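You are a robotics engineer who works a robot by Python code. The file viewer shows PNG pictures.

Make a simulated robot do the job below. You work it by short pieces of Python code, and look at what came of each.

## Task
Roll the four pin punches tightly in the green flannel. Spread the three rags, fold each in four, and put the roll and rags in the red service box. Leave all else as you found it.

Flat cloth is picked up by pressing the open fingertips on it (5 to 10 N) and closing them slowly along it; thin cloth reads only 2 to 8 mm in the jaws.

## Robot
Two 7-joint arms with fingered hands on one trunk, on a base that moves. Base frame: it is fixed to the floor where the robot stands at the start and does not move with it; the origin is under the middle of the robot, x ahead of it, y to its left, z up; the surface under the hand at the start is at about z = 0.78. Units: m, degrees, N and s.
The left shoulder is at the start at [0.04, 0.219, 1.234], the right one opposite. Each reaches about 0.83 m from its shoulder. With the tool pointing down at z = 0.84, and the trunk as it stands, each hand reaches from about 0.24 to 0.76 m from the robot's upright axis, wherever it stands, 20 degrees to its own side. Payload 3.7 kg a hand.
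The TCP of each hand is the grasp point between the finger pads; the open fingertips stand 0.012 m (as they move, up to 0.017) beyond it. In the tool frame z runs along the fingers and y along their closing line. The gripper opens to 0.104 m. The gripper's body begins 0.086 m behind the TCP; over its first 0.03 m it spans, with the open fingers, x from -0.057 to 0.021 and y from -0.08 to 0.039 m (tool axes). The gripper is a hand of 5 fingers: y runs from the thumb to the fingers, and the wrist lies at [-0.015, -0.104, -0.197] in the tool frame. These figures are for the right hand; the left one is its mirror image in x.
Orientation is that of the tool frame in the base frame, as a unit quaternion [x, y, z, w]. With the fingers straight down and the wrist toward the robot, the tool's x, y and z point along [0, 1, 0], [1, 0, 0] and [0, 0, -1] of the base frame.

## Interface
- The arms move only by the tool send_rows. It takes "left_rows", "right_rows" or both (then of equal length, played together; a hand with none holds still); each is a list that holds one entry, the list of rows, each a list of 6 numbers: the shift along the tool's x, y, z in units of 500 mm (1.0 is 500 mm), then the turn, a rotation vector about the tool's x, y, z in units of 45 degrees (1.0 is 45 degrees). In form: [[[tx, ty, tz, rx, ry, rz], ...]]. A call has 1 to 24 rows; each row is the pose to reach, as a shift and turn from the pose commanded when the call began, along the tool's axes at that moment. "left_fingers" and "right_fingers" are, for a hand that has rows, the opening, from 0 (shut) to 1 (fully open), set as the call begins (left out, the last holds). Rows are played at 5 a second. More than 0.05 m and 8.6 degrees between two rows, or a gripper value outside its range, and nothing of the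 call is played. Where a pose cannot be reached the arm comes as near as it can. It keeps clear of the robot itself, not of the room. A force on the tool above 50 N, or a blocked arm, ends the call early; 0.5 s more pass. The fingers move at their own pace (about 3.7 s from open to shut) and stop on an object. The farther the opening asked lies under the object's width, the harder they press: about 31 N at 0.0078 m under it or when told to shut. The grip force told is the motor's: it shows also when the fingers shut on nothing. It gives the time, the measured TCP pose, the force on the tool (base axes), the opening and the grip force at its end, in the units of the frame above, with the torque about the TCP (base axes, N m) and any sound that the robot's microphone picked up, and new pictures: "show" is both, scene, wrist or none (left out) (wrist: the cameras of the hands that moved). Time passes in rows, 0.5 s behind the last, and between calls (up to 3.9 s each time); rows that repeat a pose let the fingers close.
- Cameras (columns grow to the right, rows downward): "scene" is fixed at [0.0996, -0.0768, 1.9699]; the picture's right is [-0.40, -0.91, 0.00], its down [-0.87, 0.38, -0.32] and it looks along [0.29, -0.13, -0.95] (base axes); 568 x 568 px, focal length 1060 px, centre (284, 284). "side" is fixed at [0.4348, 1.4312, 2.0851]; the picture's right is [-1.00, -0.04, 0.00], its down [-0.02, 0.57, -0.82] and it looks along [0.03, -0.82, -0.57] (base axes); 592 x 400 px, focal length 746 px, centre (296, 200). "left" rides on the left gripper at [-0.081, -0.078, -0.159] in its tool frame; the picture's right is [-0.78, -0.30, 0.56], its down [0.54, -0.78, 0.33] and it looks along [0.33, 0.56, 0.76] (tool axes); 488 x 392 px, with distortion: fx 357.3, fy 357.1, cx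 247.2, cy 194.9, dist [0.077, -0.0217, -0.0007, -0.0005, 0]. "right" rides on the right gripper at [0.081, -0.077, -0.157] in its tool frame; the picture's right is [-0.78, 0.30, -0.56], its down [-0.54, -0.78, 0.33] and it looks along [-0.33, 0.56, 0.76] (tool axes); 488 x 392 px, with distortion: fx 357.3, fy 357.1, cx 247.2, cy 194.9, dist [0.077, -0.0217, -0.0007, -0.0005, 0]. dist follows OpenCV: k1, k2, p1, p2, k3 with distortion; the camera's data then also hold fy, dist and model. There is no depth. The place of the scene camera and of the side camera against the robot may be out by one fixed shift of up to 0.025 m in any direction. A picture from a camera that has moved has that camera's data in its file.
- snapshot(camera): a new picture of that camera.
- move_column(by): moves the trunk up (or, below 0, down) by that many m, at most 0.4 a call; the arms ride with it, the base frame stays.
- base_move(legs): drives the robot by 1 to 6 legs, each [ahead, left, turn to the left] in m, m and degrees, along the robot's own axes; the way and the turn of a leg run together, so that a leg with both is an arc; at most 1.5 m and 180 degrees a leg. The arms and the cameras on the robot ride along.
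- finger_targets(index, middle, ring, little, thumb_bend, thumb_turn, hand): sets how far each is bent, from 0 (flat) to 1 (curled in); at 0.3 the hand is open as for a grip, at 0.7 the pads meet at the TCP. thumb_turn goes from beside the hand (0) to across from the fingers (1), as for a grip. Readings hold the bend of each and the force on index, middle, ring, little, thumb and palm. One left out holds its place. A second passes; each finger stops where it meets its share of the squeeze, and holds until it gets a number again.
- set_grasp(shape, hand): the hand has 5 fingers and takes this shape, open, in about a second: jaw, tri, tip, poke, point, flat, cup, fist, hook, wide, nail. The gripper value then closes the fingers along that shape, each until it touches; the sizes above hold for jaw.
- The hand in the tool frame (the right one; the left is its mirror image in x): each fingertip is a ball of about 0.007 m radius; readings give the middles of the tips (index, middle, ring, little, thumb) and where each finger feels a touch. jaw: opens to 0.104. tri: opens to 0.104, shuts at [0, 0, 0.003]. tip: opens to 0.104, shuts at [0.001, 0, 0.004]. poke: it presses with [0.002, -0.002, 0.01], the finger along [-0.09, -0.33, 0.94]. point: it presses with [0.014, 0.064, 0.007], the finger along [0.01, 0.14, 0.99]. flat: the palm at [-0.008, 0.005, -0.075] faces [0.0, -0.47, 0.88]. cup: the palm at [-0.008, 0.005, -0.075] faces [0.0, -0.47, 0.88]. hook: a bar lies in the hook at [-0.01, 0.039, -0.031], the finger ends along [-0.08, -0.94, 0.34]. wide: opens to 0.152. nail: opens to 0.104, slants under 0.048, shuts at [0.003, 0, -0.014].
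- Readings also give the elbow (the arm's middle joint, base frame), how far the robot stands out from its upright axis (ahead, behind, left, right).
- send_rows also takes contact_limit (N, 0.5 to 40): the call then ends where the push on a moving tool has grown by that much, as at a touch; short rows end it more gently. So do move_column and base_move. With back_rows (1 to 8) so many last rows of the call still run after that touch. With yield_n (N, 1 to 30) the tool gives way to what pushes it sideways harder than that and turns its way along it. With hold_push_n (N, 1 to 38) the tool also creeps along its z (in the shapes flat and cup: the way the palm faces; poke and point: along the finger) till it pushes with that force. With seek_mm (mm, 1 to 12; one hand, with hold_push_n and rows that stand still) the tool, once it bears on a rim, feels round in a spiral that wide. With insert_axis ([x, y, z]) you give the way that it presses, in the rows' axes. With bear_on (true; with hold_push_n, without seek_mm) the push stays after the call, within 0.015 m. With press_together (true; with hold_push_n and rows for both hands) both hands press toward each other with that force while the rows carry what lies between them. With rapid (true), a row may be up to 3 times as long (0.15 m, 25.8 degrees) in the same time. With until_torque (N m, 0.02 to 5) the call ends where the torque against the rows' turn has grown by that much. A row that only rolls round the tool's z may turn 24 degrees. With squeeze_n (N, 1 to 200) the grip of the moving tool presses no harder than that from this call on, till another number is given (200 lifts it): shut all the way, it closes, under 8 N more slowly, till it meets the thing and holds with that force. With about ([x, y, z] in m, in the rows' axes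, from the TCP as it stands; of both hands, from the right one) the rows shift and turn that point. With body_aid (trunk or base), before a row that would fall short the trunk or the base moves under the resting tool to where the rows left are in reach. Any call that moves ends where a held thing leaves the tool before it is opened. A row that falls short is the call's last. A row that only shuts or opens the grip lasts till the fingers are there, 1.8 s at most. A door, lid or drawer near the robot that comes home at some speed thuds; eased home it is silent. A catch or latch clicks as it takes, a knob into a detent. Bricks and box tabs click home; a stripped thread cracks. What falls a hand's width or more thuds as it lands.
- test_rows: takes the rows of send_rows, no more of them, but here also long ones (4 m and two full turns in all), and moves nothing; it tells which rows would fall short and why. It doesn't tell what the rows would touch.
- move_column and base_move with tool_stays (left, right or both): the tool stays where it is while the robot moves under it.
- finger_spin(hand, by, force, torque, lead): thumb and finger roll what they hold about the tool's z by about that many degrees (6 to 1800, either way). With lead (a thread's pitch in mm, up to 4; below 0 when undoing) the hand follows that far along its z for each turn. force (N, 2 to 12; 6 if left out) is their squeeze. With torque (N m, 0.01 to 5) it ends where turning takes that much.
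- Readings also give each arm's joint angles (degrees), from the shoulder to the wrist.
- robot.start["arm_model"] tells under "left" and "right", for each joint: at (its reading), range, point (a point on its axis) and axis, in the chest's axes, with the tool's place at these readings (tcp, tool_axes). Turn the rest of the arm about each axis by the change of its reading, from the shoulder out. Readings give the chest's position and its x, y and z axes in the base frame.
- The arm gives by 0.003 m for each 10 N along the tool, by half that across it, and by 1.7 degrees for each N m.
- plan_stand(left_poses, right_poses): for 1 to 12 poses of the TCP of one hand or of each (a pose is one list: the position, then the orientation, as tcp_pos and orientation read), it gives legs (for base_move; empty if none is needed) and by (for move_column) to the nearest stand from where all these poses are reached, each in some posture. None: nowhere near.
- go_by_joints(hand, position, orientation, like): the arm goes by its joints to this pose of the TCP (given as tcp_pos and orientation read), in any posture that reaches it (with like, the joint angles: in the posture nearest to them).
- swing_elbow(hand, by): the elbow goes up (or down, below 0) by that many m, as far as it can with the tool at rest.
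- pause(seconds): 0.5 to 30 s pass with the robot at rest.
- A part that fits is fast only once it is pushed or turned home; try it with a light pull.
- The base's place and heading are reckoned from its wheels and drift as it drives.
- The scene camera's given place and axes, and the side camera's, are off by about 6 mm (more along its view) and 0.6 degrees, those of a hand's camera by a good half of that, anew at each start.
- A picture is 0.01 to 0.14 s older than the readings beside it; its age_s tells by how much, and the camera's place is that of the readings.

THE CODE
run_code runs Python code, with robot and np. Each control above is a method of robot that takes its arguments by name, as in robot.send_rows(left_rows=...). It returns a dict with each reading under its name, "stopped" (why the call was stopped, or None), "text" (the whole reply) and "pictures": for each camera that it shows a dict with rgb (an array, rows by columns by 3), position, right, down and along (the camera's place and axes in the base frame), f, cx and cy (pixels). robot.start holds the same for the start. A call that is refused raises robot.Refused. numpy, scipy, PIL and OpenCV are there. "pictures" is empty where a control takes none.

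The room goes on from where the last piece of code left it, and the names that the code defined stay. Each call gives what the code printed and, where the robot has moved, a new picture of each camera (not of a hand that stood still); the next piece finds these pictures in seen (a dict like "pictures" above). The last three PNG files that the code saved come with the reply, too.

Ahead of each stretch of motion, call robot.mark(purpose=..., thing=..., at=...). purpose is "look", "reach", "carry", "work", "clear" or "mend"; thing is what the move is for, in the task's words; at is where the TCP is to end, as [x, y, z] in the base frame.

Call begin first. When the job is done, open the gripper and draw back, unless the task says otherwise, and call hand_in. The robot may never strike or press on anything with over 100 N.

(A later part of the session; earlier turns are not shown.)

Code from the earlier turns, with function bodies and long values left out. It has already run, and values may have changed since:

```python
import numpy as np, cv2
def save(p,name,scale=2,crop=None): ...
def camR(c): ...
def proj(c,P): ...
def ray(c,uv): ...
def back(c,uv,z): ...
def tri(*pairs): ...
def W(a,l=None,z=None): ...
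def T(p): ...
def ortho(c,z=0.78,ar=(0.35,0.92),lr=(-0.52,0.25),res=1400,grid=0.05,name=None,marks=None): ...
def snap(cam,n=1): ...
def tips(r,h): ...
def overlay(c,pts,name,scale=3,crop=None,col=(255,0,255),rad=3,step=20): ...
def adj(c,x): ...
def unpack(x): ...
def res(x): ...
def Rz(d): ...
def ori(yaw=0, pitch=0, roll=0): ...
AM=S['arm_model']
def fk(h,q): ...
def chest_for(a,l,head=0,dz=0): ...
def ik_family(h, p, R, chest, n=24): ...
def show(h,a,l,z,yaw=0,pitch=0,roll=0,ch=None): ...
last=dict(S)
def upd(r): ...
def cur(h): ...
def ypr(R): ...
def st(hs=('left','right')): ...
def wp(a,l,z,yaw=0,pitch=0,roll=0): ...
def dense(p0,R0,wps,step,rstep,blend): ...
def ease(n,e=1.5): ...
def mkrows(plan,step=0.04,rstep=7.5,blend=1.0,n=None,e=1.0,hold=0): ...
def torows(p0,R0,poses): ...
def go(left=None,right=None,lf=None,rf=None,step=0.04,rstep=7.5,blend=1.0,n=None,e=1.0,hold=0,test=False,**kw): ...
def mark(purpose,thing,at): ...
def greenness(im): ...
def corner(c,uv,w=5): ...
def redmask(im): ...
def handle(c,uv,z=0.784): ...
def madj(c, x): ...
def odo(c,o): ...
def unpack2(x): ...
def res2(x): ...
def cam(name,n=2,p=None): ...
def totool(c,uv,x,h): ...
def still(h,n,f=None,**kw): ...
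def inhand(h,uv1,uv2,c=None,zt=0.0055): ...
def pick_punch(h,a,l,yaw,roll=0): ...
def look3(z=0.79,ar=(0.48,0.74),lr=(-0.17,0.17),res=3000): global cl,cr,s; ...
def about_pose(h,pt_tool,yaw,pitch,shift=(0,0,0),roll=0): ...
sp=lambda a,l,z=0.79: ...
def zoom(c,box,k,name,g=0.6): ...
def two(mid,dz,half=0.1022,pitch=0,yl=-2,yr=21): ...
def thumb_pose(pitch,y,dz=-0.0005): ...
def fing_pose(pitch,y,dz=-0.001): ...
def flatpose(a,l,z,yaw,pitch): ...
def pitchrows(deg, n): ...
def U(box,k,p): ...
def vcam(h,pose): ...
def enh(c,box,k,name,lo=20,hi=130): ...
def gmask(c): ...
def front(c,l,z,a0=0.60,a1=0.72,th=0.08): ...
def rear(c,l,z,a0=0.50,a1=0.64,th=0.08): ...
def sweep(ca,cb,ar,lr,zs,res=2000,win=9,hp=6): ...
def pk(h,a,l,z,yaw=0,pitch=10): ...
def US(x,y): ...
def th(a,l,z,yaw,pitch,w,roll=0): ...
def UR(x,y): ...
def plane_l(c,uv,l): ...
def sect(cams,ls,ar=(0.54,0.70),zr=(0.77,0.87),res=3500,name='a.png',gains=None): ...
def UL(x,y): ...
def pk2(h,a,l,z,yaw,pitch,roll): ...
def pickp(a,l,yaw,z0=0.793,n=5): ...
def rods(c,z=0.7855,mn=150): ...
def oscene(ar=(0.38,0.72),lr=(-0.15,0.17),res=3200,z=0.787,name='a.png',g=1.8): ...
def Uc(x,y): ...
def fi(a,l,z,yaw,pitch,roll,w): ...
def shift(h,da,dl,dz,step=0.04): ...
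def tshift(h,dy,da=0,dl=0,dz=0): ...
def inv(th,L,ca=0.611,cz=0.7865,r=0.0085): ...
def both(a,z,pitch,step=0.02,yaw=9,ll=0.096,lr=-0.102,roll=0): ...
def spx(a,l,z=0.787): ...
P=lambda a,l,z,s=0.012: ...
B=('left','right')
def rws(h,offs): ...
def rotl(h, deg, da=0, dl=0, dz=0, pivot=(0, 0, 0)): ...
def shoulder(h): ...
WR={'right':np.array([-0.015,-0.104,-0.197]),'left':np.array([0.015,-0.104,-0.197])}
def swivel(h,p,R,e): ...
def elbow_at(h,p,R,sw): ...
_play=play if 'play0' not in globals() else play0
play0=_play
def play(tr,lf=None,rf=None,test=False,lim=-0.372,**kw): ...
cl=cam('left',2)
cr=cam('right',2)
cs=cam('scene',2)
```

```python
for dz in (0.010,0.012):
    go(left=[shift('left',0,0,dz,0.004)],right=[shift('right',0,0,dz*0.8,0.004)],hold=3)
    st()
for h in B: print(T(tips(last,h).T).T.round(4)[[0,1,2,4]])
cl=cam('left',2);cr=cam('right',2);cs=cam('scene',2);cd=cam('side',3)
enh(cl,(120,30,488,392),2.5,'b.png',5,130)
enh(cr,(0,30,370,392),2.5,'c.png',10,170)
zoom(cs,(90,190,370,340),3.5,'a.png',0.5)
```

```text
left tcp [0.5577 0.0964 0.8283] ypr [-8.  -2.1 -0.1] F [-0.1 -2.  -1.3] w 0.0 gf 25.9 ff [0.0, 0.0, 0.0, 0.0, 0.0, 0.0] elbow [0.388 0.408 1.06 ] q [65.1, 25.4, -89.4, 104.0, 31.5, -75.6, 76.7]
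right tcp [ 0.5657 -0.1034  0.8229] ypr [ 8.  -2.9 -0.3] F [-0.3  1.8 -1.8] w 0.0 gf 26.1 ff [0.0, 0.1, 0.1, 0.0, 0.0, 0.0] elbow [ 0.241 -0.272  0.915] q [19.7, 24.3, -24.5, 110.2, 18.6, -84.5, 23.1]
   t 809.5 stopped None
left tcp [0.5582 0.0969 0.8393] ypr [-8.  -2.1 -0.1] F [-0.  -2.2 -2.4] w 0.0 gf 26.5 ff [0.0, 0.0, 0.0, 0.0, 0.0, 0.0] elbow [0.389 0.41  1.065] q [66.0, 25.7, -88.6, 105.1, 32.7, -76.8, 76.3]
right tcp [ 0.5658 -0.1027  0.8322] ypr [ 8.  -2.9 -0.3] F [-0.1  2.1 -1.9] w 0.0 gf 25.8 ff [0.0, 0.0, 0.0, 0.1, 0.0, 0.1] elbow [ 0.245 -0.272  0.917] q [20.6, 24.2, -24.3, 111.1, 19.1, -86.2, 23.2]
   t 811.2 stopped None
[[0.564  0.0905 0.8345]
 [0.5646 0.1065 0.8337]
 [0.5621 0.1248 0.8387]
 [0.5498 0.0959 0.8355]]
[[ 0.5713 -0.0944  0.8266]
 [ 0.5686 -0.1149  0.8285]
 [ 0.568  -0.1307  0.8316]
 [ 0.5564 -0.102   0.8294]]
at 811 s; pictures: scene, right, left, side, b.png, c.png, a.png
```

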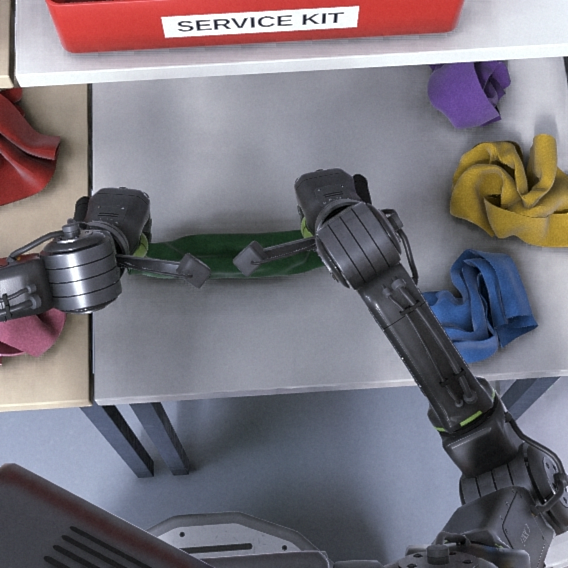

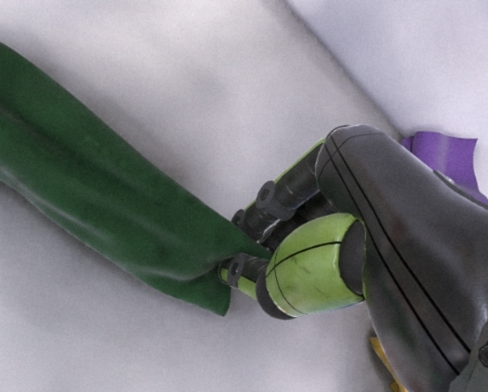

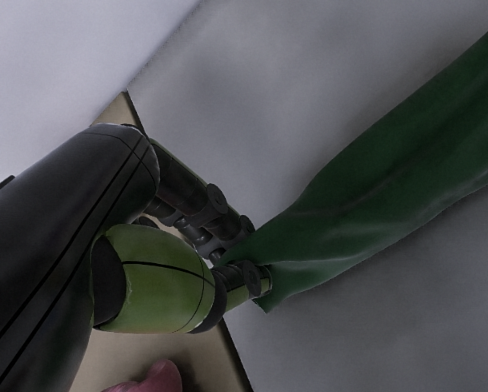

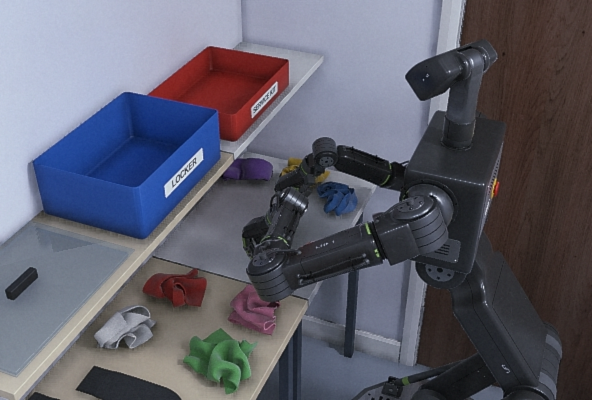

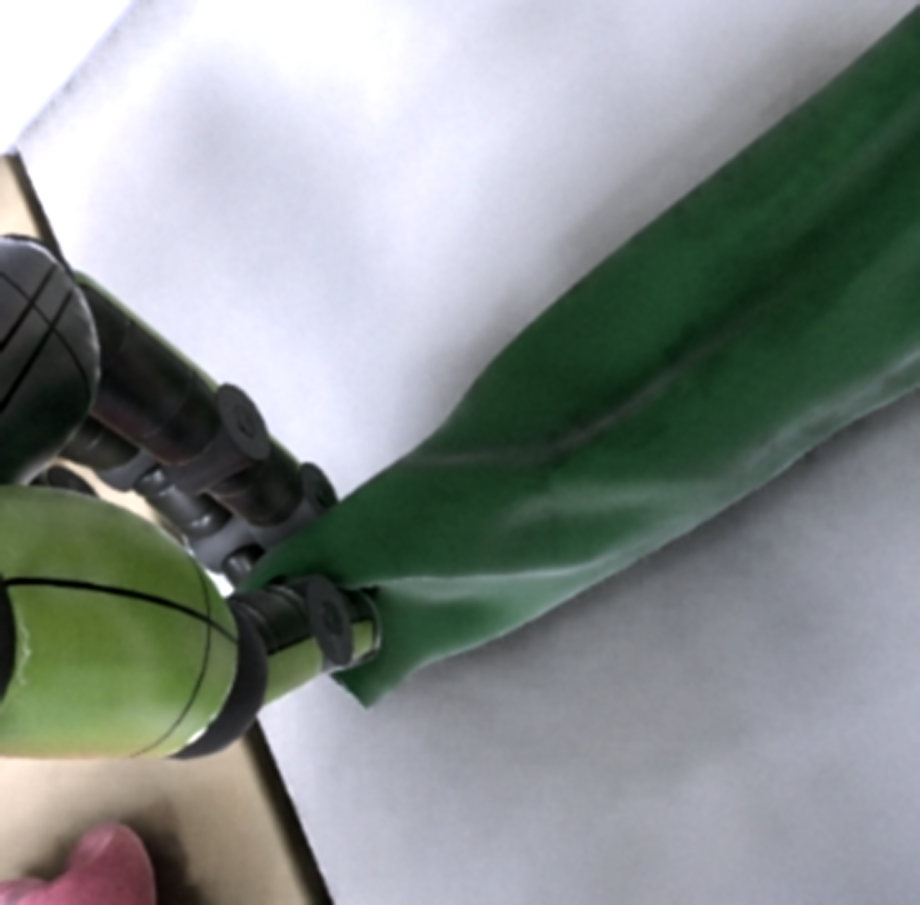

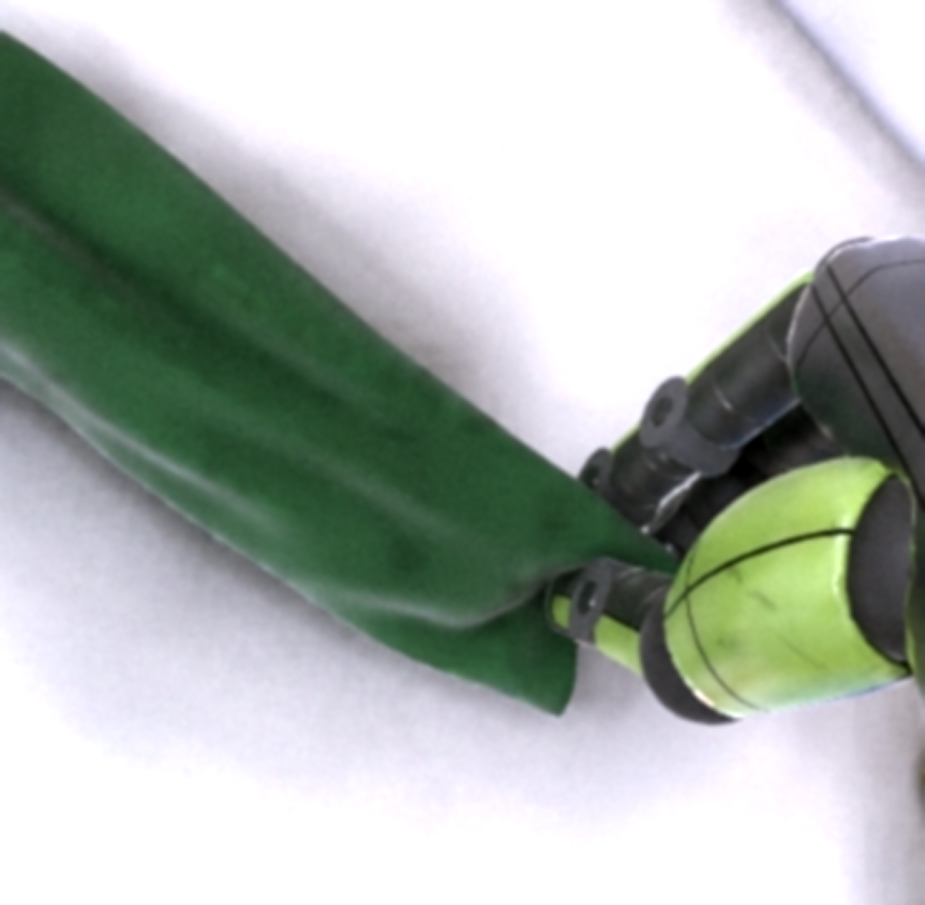

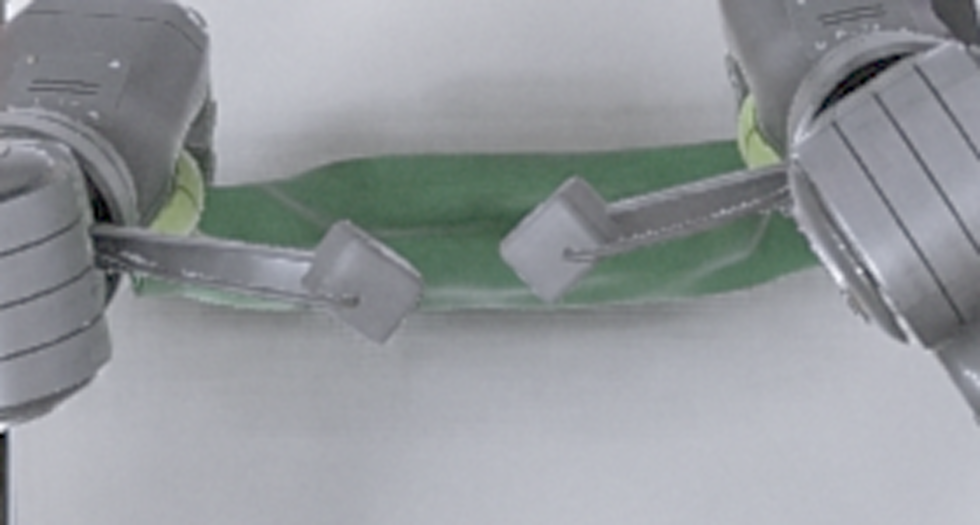

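```python
go(left=[shift('left',-0.02,0,0.012,0.006)],right=[shift('right',-0.028,0,0.014,0.006)],hold=2)
st()
cl=cam('left',2);cr=cam('right',2);cs=cam('scene',2);cd=cam('side',4)
enh(cl,(120,30,488,392),2.5,'b.png',5,130)
enh(cr,(0,30,370,392),2.5,'c.png',10,170)
zoom(cs,(90,190,370,340),3.5,'a.png',0.5)
```

```text
left tcp [0.5383 0.0969 0.8514] ypr [-7.9 -2.  -0. ] F [ 0.2 -2.3 -2.2] w 0.0 gf 26.1 ff [0.0, 0.0, 0.1, 0.0, 0.0, 0.1] elbow [0.387 0.414 1.066] q [66.1, 26.5, -88.1, 110.1, 32.6, -80.6, 78.2]
right tcp [ 0.5382 -0.1025  0.8467] ypr [ 8.  -2.9 -0.3] F [-0.4  1.9 -1.8] w 0.0 gf 26.0 ff [0.1, 0.0, 0.0, 0.1, 0.1, 0.0] elbow [ 0.232 -0.28   0.915] q [18.0, 25.6, -23.5, 118.3, 19.2, -90.3, 25.1]
   t 813.1 stopped None
at 813 s; pictures: scene, right, left, side, b.png, c.png, a.png
```

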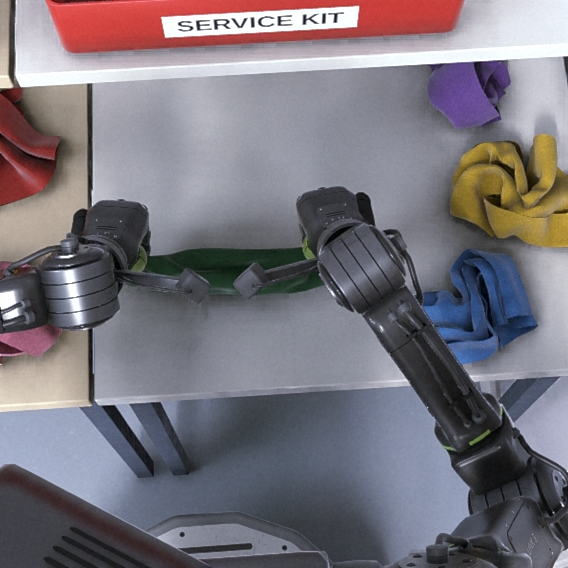

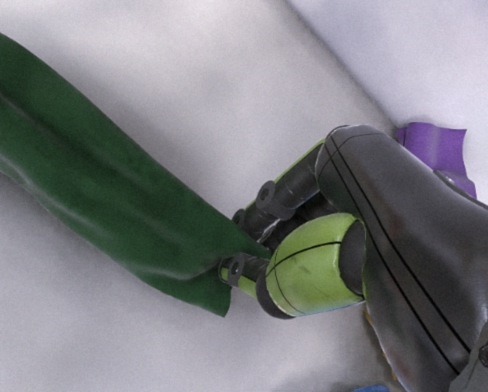

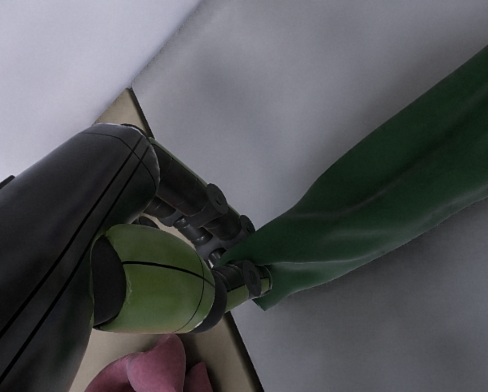

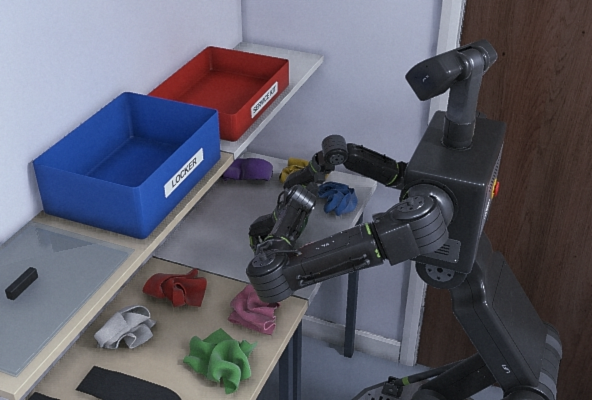

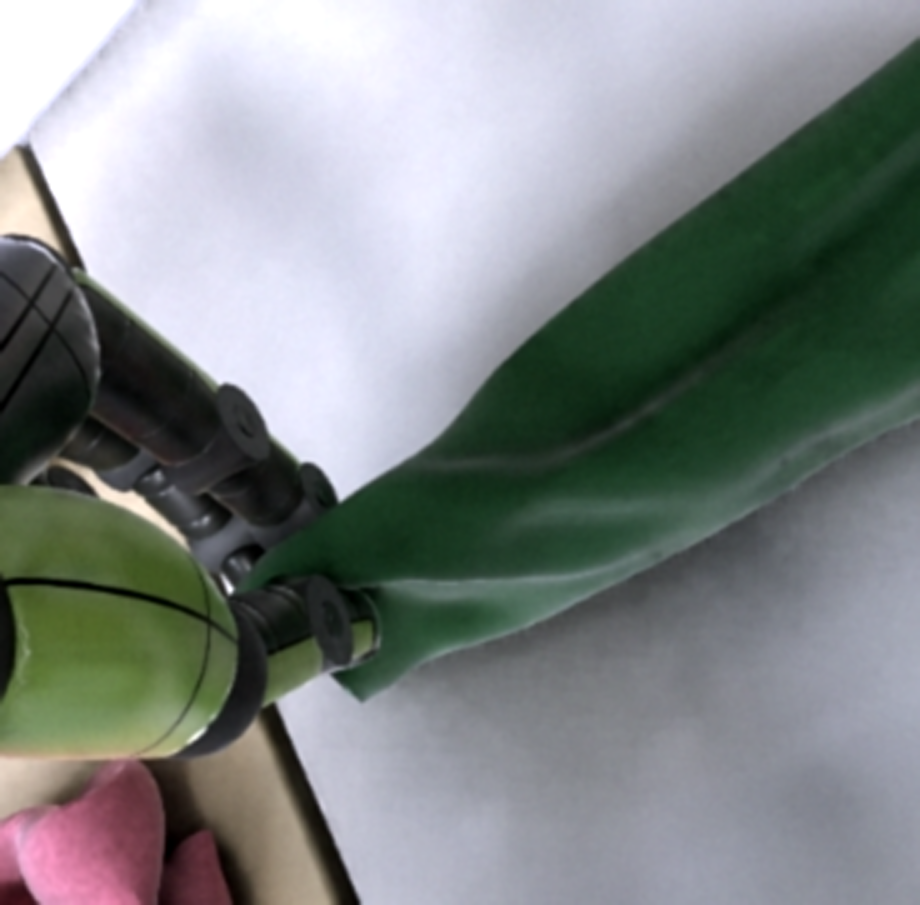

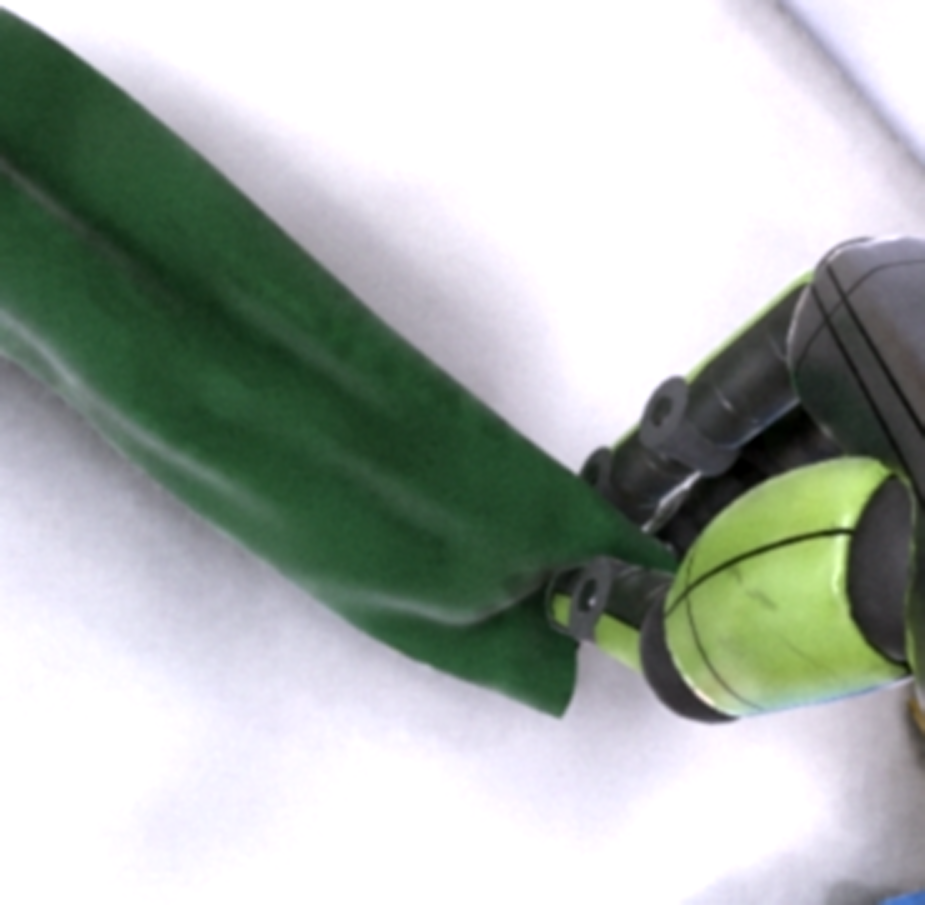

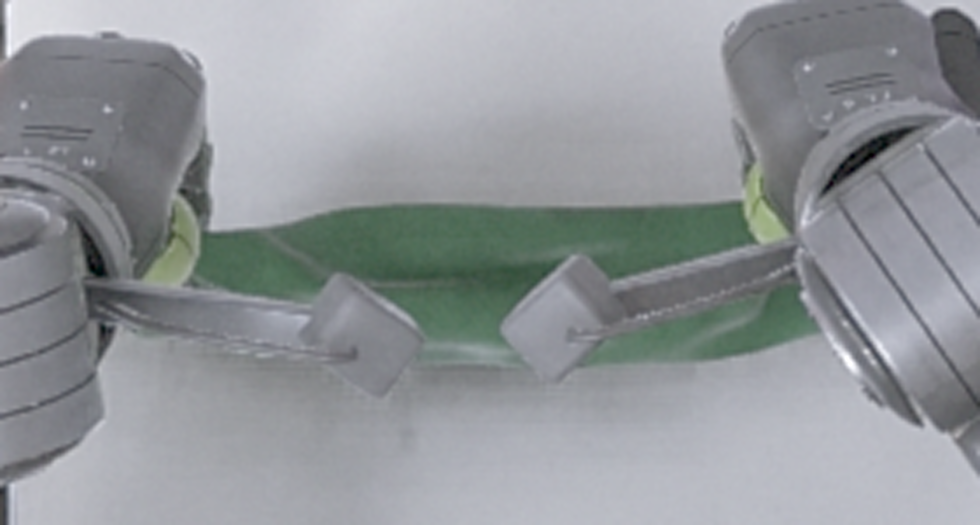

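```python
go(left=[shift('left',-0.045,0,-0.020,0.007)],right=[shift('right',-0.045,0,-0.023,0.007)],hold=2)
st()
cs=cam('scene',2);zoom(cs,(90,230,370,380),3.5,'a.png',0.5)
pl=[rotl('left',d,0.004*d/40,0,0) for d in (20,40)];pr=[rotl('right',d,0.004*d/40,0,0) for d in (20,40)]
go(left=pl,right=pr,rstep=4,hold=2)
st()
cl=cam('left',2);cr=cam('right',2);cs=cam('scene',2);cd=cam('side',2)
enh(cl,(120,0,488,362),2.5,'b.png',3,100)
enh(cr,(0,0,370,362),2.5,'c.png',5,120)
```

```text
left tcp [0.4927 0.0966 0.8317] ypr [-7.9 -2.1  0.1] F [ 0.2 -1.4 -1.7] w 0.0 gf 25.9 ff [0.1, 0.1, 0.0, 0.1, 0.0, 0.0] elbow [0.377 0.418 1.051] q [62.6, 27.4, -91.6, 116.9, 27.1, -84.0, 84.1]
right tcp [ 0.4927 -0.1029  0.8234] ypr [ 8.  -2.9 -0.2] F [-0.   1.5 -1.8] w 0.0 gf 26.0 ff [0.0, 0.0, 0.0, 0.0, 0.0, 0.1] elbow [ 0.186 -0.292  0.907] q [8.7, 28.0, -23.7, 125.0, 15.9, -87.6, 27.5]
   t 815.4 stopped None
left tcp [0.4968 0.0969 0.8325] ypr [-10.6 -41.6  -6.6] F [-0.6 -2.1 -1.7] w 0.0 gf 25.4 ff [0.0, 0.0, 0.0, 0.0, 0.0, 0.1] elbow [0.401 0.378 1.065] q [66.5, 19.5, -81.2, 84.3, 74.5, -86.7, 56.4]
right tcp [ 0.4967 -0.103   0.8237] ypr [ 11.  -42.5   7.1] F [-0.2  1.7 -2. ] w 0.0 gf 25.8 ff [0.0, 0.1, 0.0, 0.0, 0.1, 0.0] elbow [ 0.309 -0.267  0.953] q [35.2, 23.8, -31.2, 91.7, 45.8, -112.7, 28.0]
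   t 818.3 stopped None
at 818 s; pictures: scene, right, left, side, a.png, b.png, c.png
```

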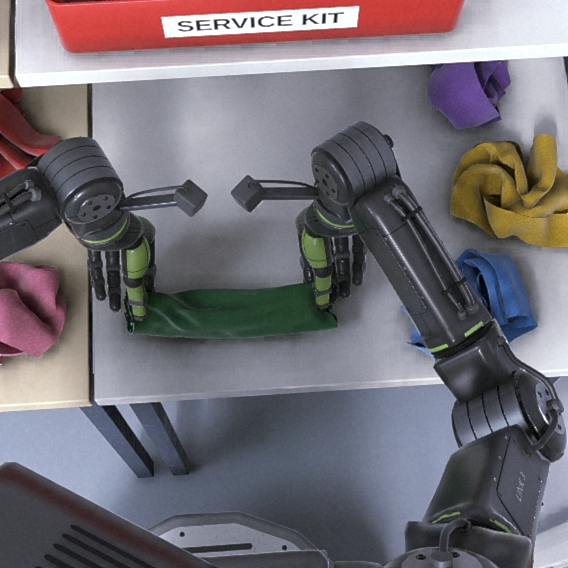

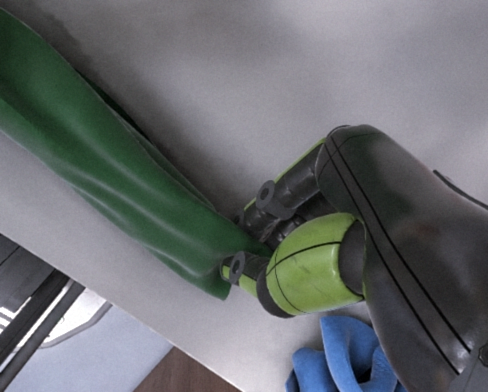

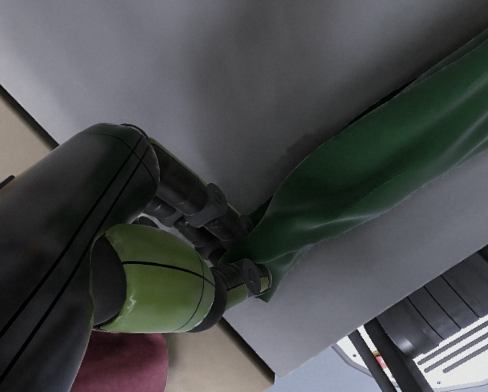

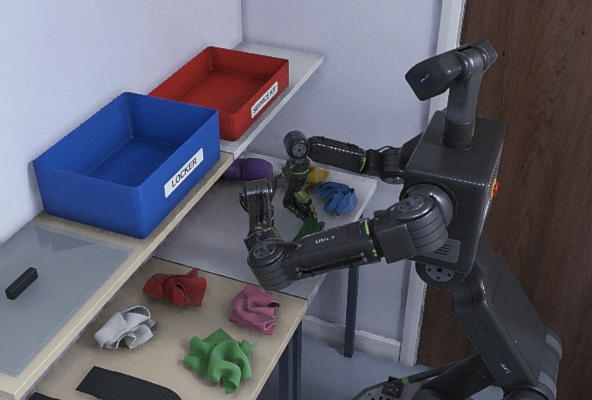

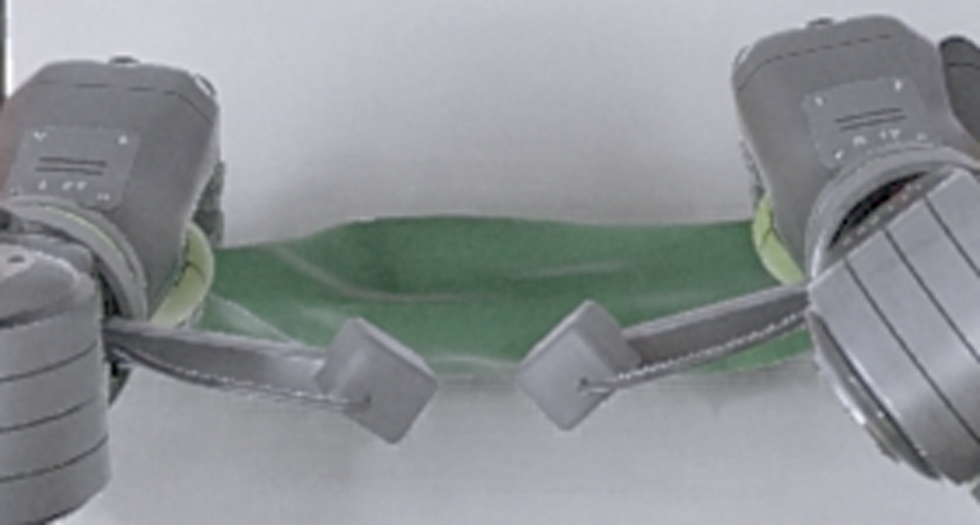

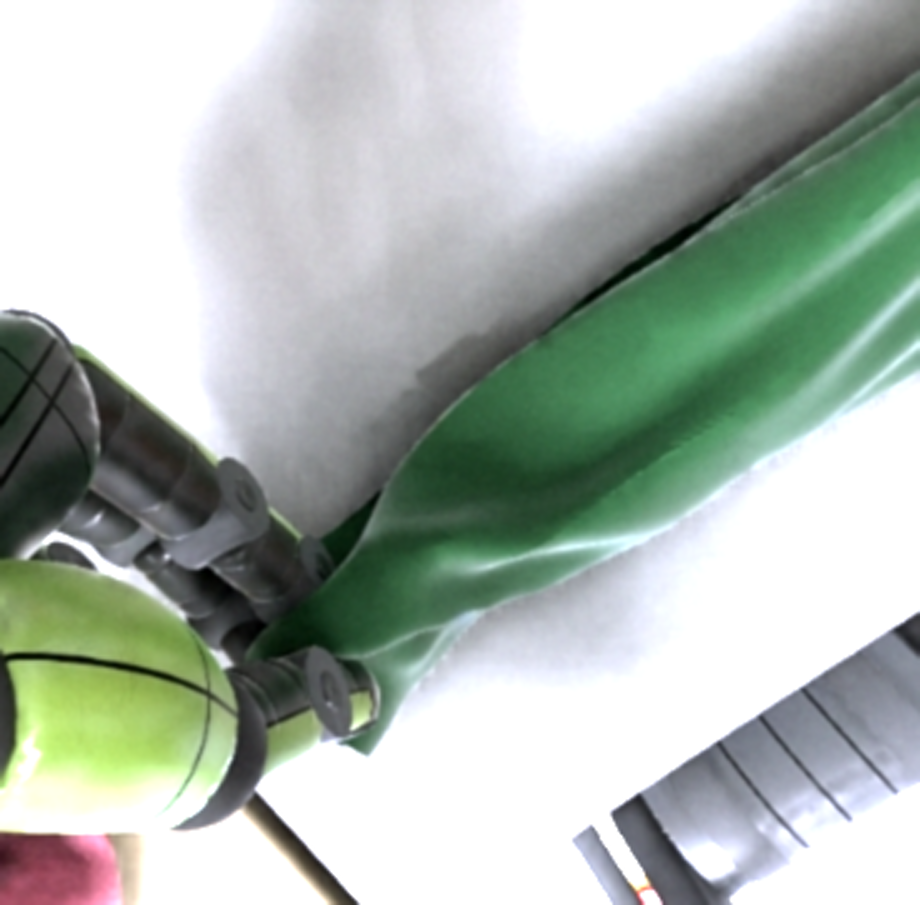

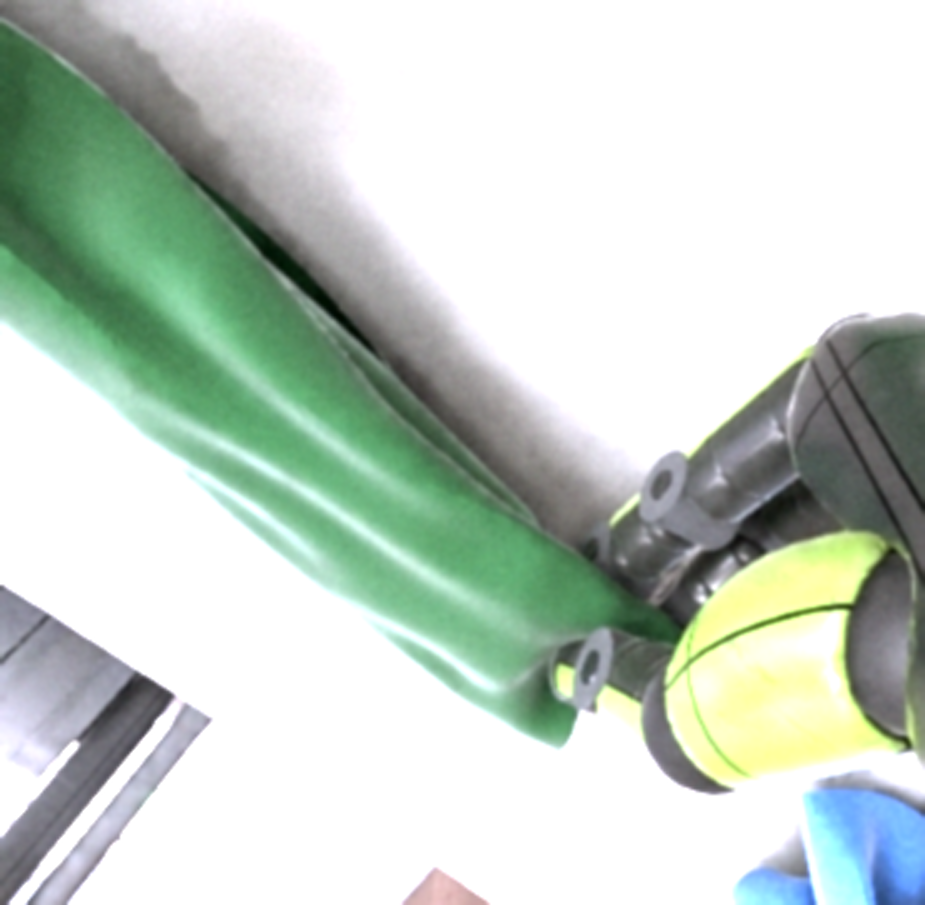

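```python
cs=cam('scene',3)
oscene((0.43,0.56),(-0.15,0.15),3200,0.80,'a.png')
sect([cs,cl,cr],[0.04,0.0,-0.05],ar=(0.44,0.54),zr=(0.77,0.85),res=3000,name='b.png')
zoom(cd,(240,215,340,295),9,'c.png',0.5)
```

```text
at 818 s; pictures: a.png, b.png, c.png
```

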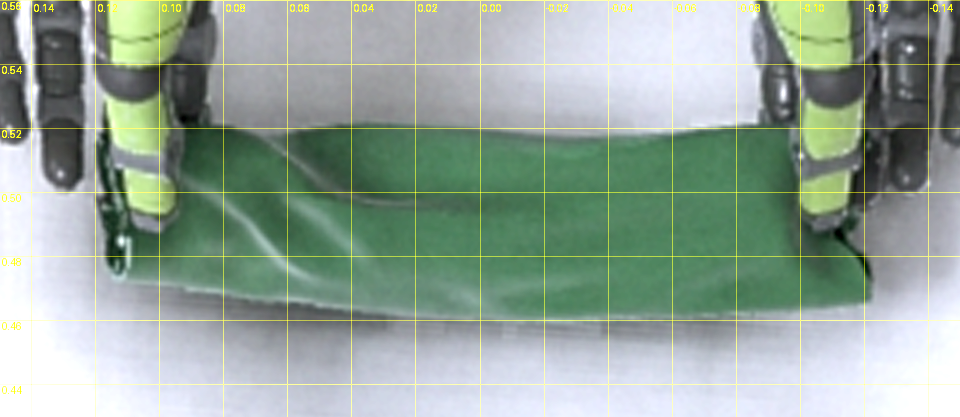

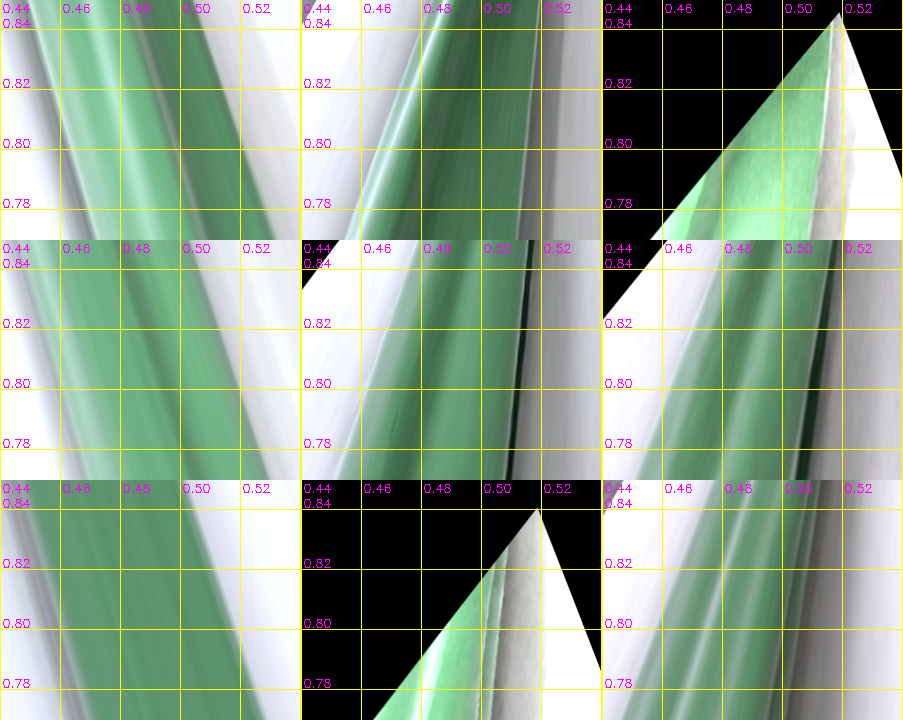

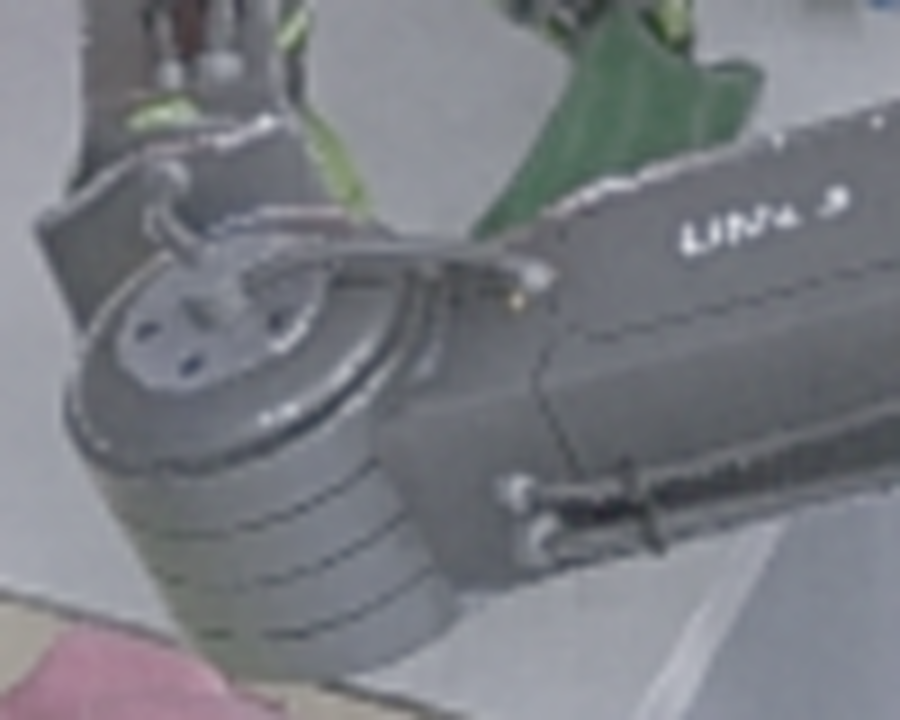

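```python
mark('carry','roll of green flannel',[0.765,0.097,0.82])
pl=[rotl('left',-20,0.05,0,-0.004),rotl('left',-42,0.14,0,-0.005),rotl('left',-47,0.268,0,-0.005)]
pr=[rotl('right',-20,0.05,0,-0.004),rotl('right',-42,0.14,0,-0.005),rotl('right',-47,0.268,0,-0.005)]
go(left=pl,right=pr,step=0.016,rstep=4,test=True)
```

```text
swivel 38 elbow l min -0.293
['every row is in reach', 'left fingertips at the last pose, as now bent (base frame): [[0.756, -0.184, 0.824], [0.761, -0.167, 0.824], [0.764, -0.15, 0.828], [0.772, -0.137, 0.841], [0.745, -0.173, 0.823]]', 'right fingertips at the last pose, as now bent (base frame): [[0.69, -0.356, 0.814], [0.679, -0.375, 0.815], [0.674, -0.389, 0.818], [0.672, -0.404, 0.831], [0.675, -0.359, 0.815]]']
at 818 s; pictures: scene, side
```

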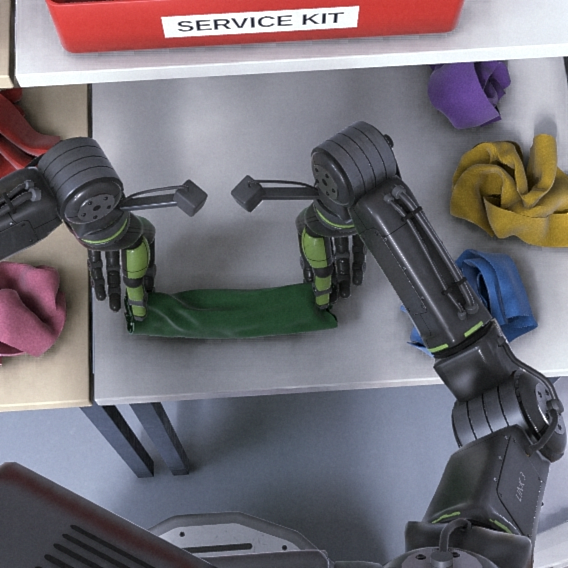

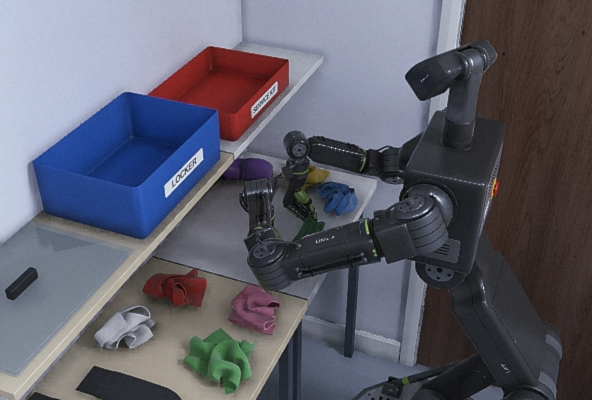

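```python
go(left=pl,right=pr,step=0.016,rstep=4,contact_limit=None) if False else go(left=pl,right=pr,step=0.016,rstep=4)
st()
go(left=[shift('left',0,-0.002,-0.02,0.006)],right=[shift('right',0,0.002,-0.017,0.006)],hold=1)
st()
cl=cam('left',2);cr=cam('right',2);cs=cam('scene',2)
enh(cl,(120,0,488,362),2.5,'b.png',3,100)
enh(cr,(0,0,370,362),2.5,'c.png',5,120)
```

```text
left tcp [0.7658 0.0967 0.8279] ypr [-8.2  4.8  0.9] F [-0.3 -1.1 -0.8] w 0.0 gf 26.0 ff [0.0, 0.0, 0.0, 0.1, 0.0, 0.1] elbow [0.42  0.306 1.079] q [70.2, 6.3, -84.7, 48.5, 41.4, -47.5, 49.1]
right tcp [ 0.7649 -0.1027  0.8182] ypr [ 8.1  3.8 -1.1] F [-0.3  1.3 -1.5] w 0.0 gf 25.6 ff [0.0, 0.0, 0.0, 0.0, 0.1, 0.0] elbow [ 0.368 -0.221  0.994] q [48.9, 15.3, -35.2, 58.9, 24.8, -56.8, 14.6]
   t 822.8 stopped None
left tcp [0.766  0.0948 0.8075] ypr [-8.2  4.8  0.9] F [-0.1 -0.1  0.7] w 0.0 gf 26.3 ff [0.0, 0.1, 0.0, 0.0, 0.0, 0.0] elbow [0.416 0.295 1.069] q [68.4, 4.4, -84.8, 44.5, 40.5, -44.8, 48.6]
right tcp [ 0.7648 -0.1019  0.8015] ypr [ 8.1  3.8 -1.1] F [-0.1  0.2  0.2] w 0.0 gf 26.3 ff [0.0, 0.0, 0.0, 0.1, 0.0, 0.1] elbow [ 0.367 -0.216  0.991] q [48.3, 14.5, -35.4, 56.3, 24.2, -54.1, 14.3]
   t 824.2 stopped None
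at 825 s; pictures: scene, right, left, side, b.png, c.png
```

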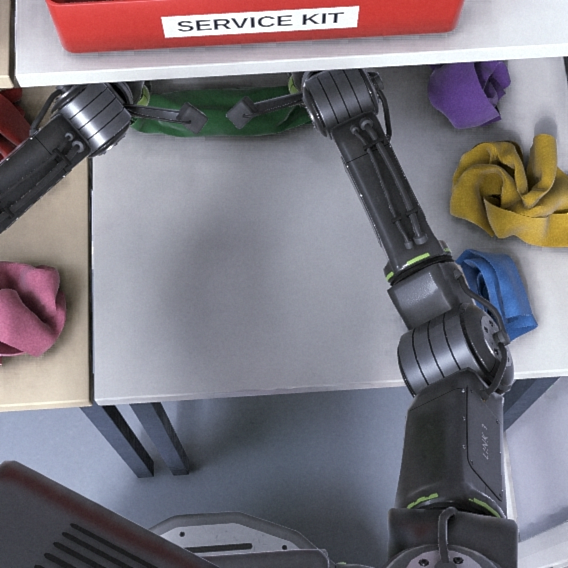

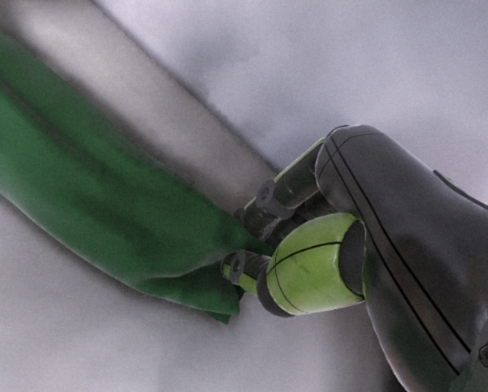

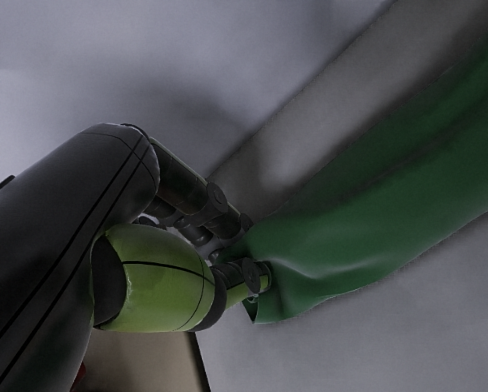

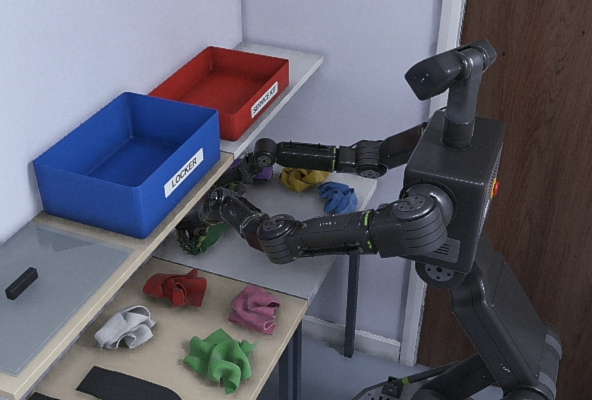

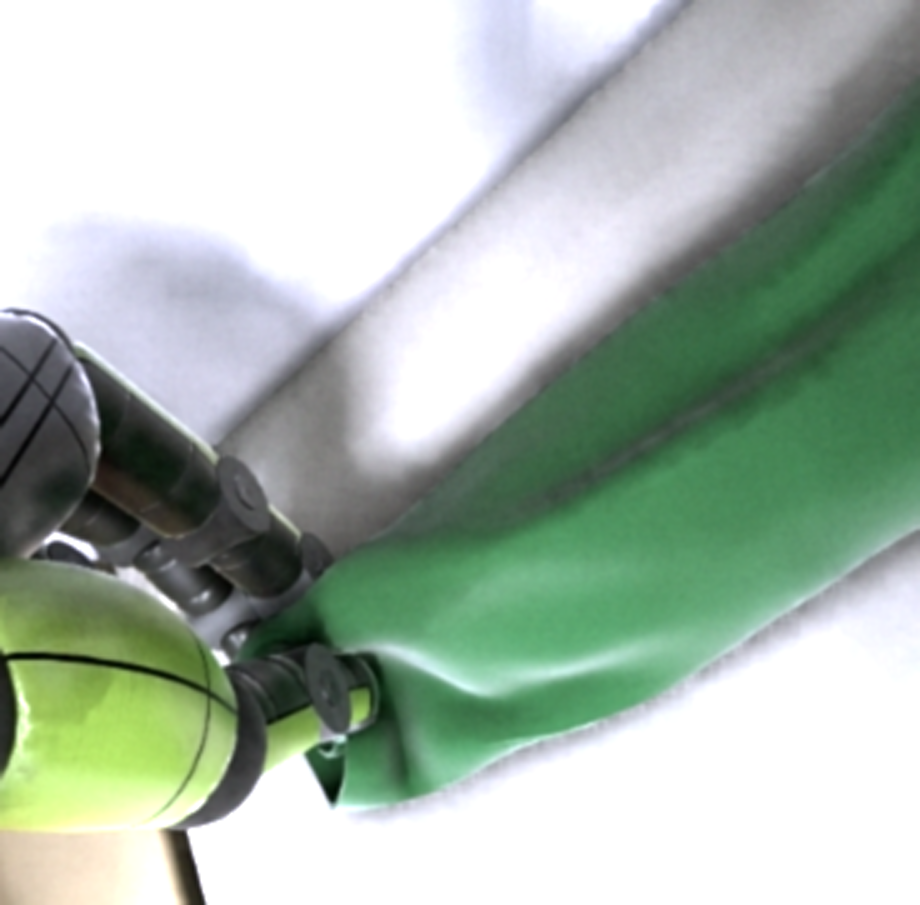

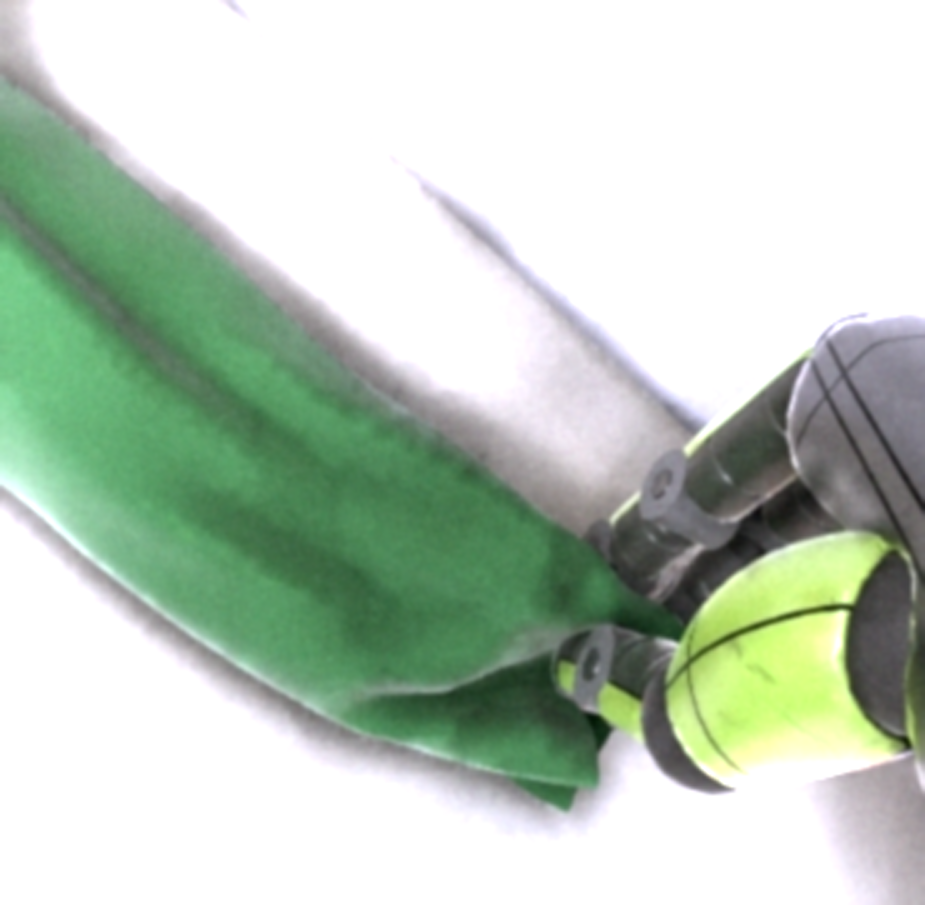

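```python
mark('clear','roll of green flannel',[0.60,0.13,0.88])
go(left=[shift('left',0,0,0.002)],right=[shift('right',0,0,0.002)],lf=0.17,rf=0.17,n=1,hold=3)
go(left=[shift('left',-0.002,0.008,0.035,0.015),wp(0.70,0.13,0.865,-15,12,0),wp(0.60,0.15,0.88,-15,20,0)],right=[shift('right',-0.002,-0.008,0.035,0.015),wp(0.70,-0.135,0.865,5,12,0),wp(0.60,-0.15,0.88,0,20,0)],step=0.035)
st()
cl=cam('left',3);cr=cam('right',3);cs=cam('scene',3)
oscene((0.68,0.83),(-0.15,0.15),3200,0.795,'a.png')
sect([cs,cl,cr],[0.04,0.0,-0.05],ar=(0.71,0.81),zr=(0.77,0.85),res=3000,name='b.png')
```

```text
left tcp [0.5999 0.1496 0.8803] ypr [-14.7  20.4  -0.1] F [0.5 0.5 0.3] w 0.0166 gf 0.0 ff [0.0, 0.0, 0.1, 0.0, 0.0, 0.0] elbow [0.339 0.48  1.059] q [59.8, 40.5, -84.8, 114.2, 8.5, -61.5, 75.3]
right tcp [ 0.5997 -0.1501  0.8802] ypr [ 0.  20.  -0.1] F [-0.1  0.5  0.4] w 0.0166 gf 0.0 ff [0.1, 0.0, 0.0, 0.0, 0.0, 0.0] elbow [ 0.209 -0.328  0.936] q [14.4, 35.7, -24.5, 118.9, 6.5, -66.3, 39.5]
   t 828.8 stopped None
at 829 s; pictures: scene, right, left, side, a.png, b.png
```

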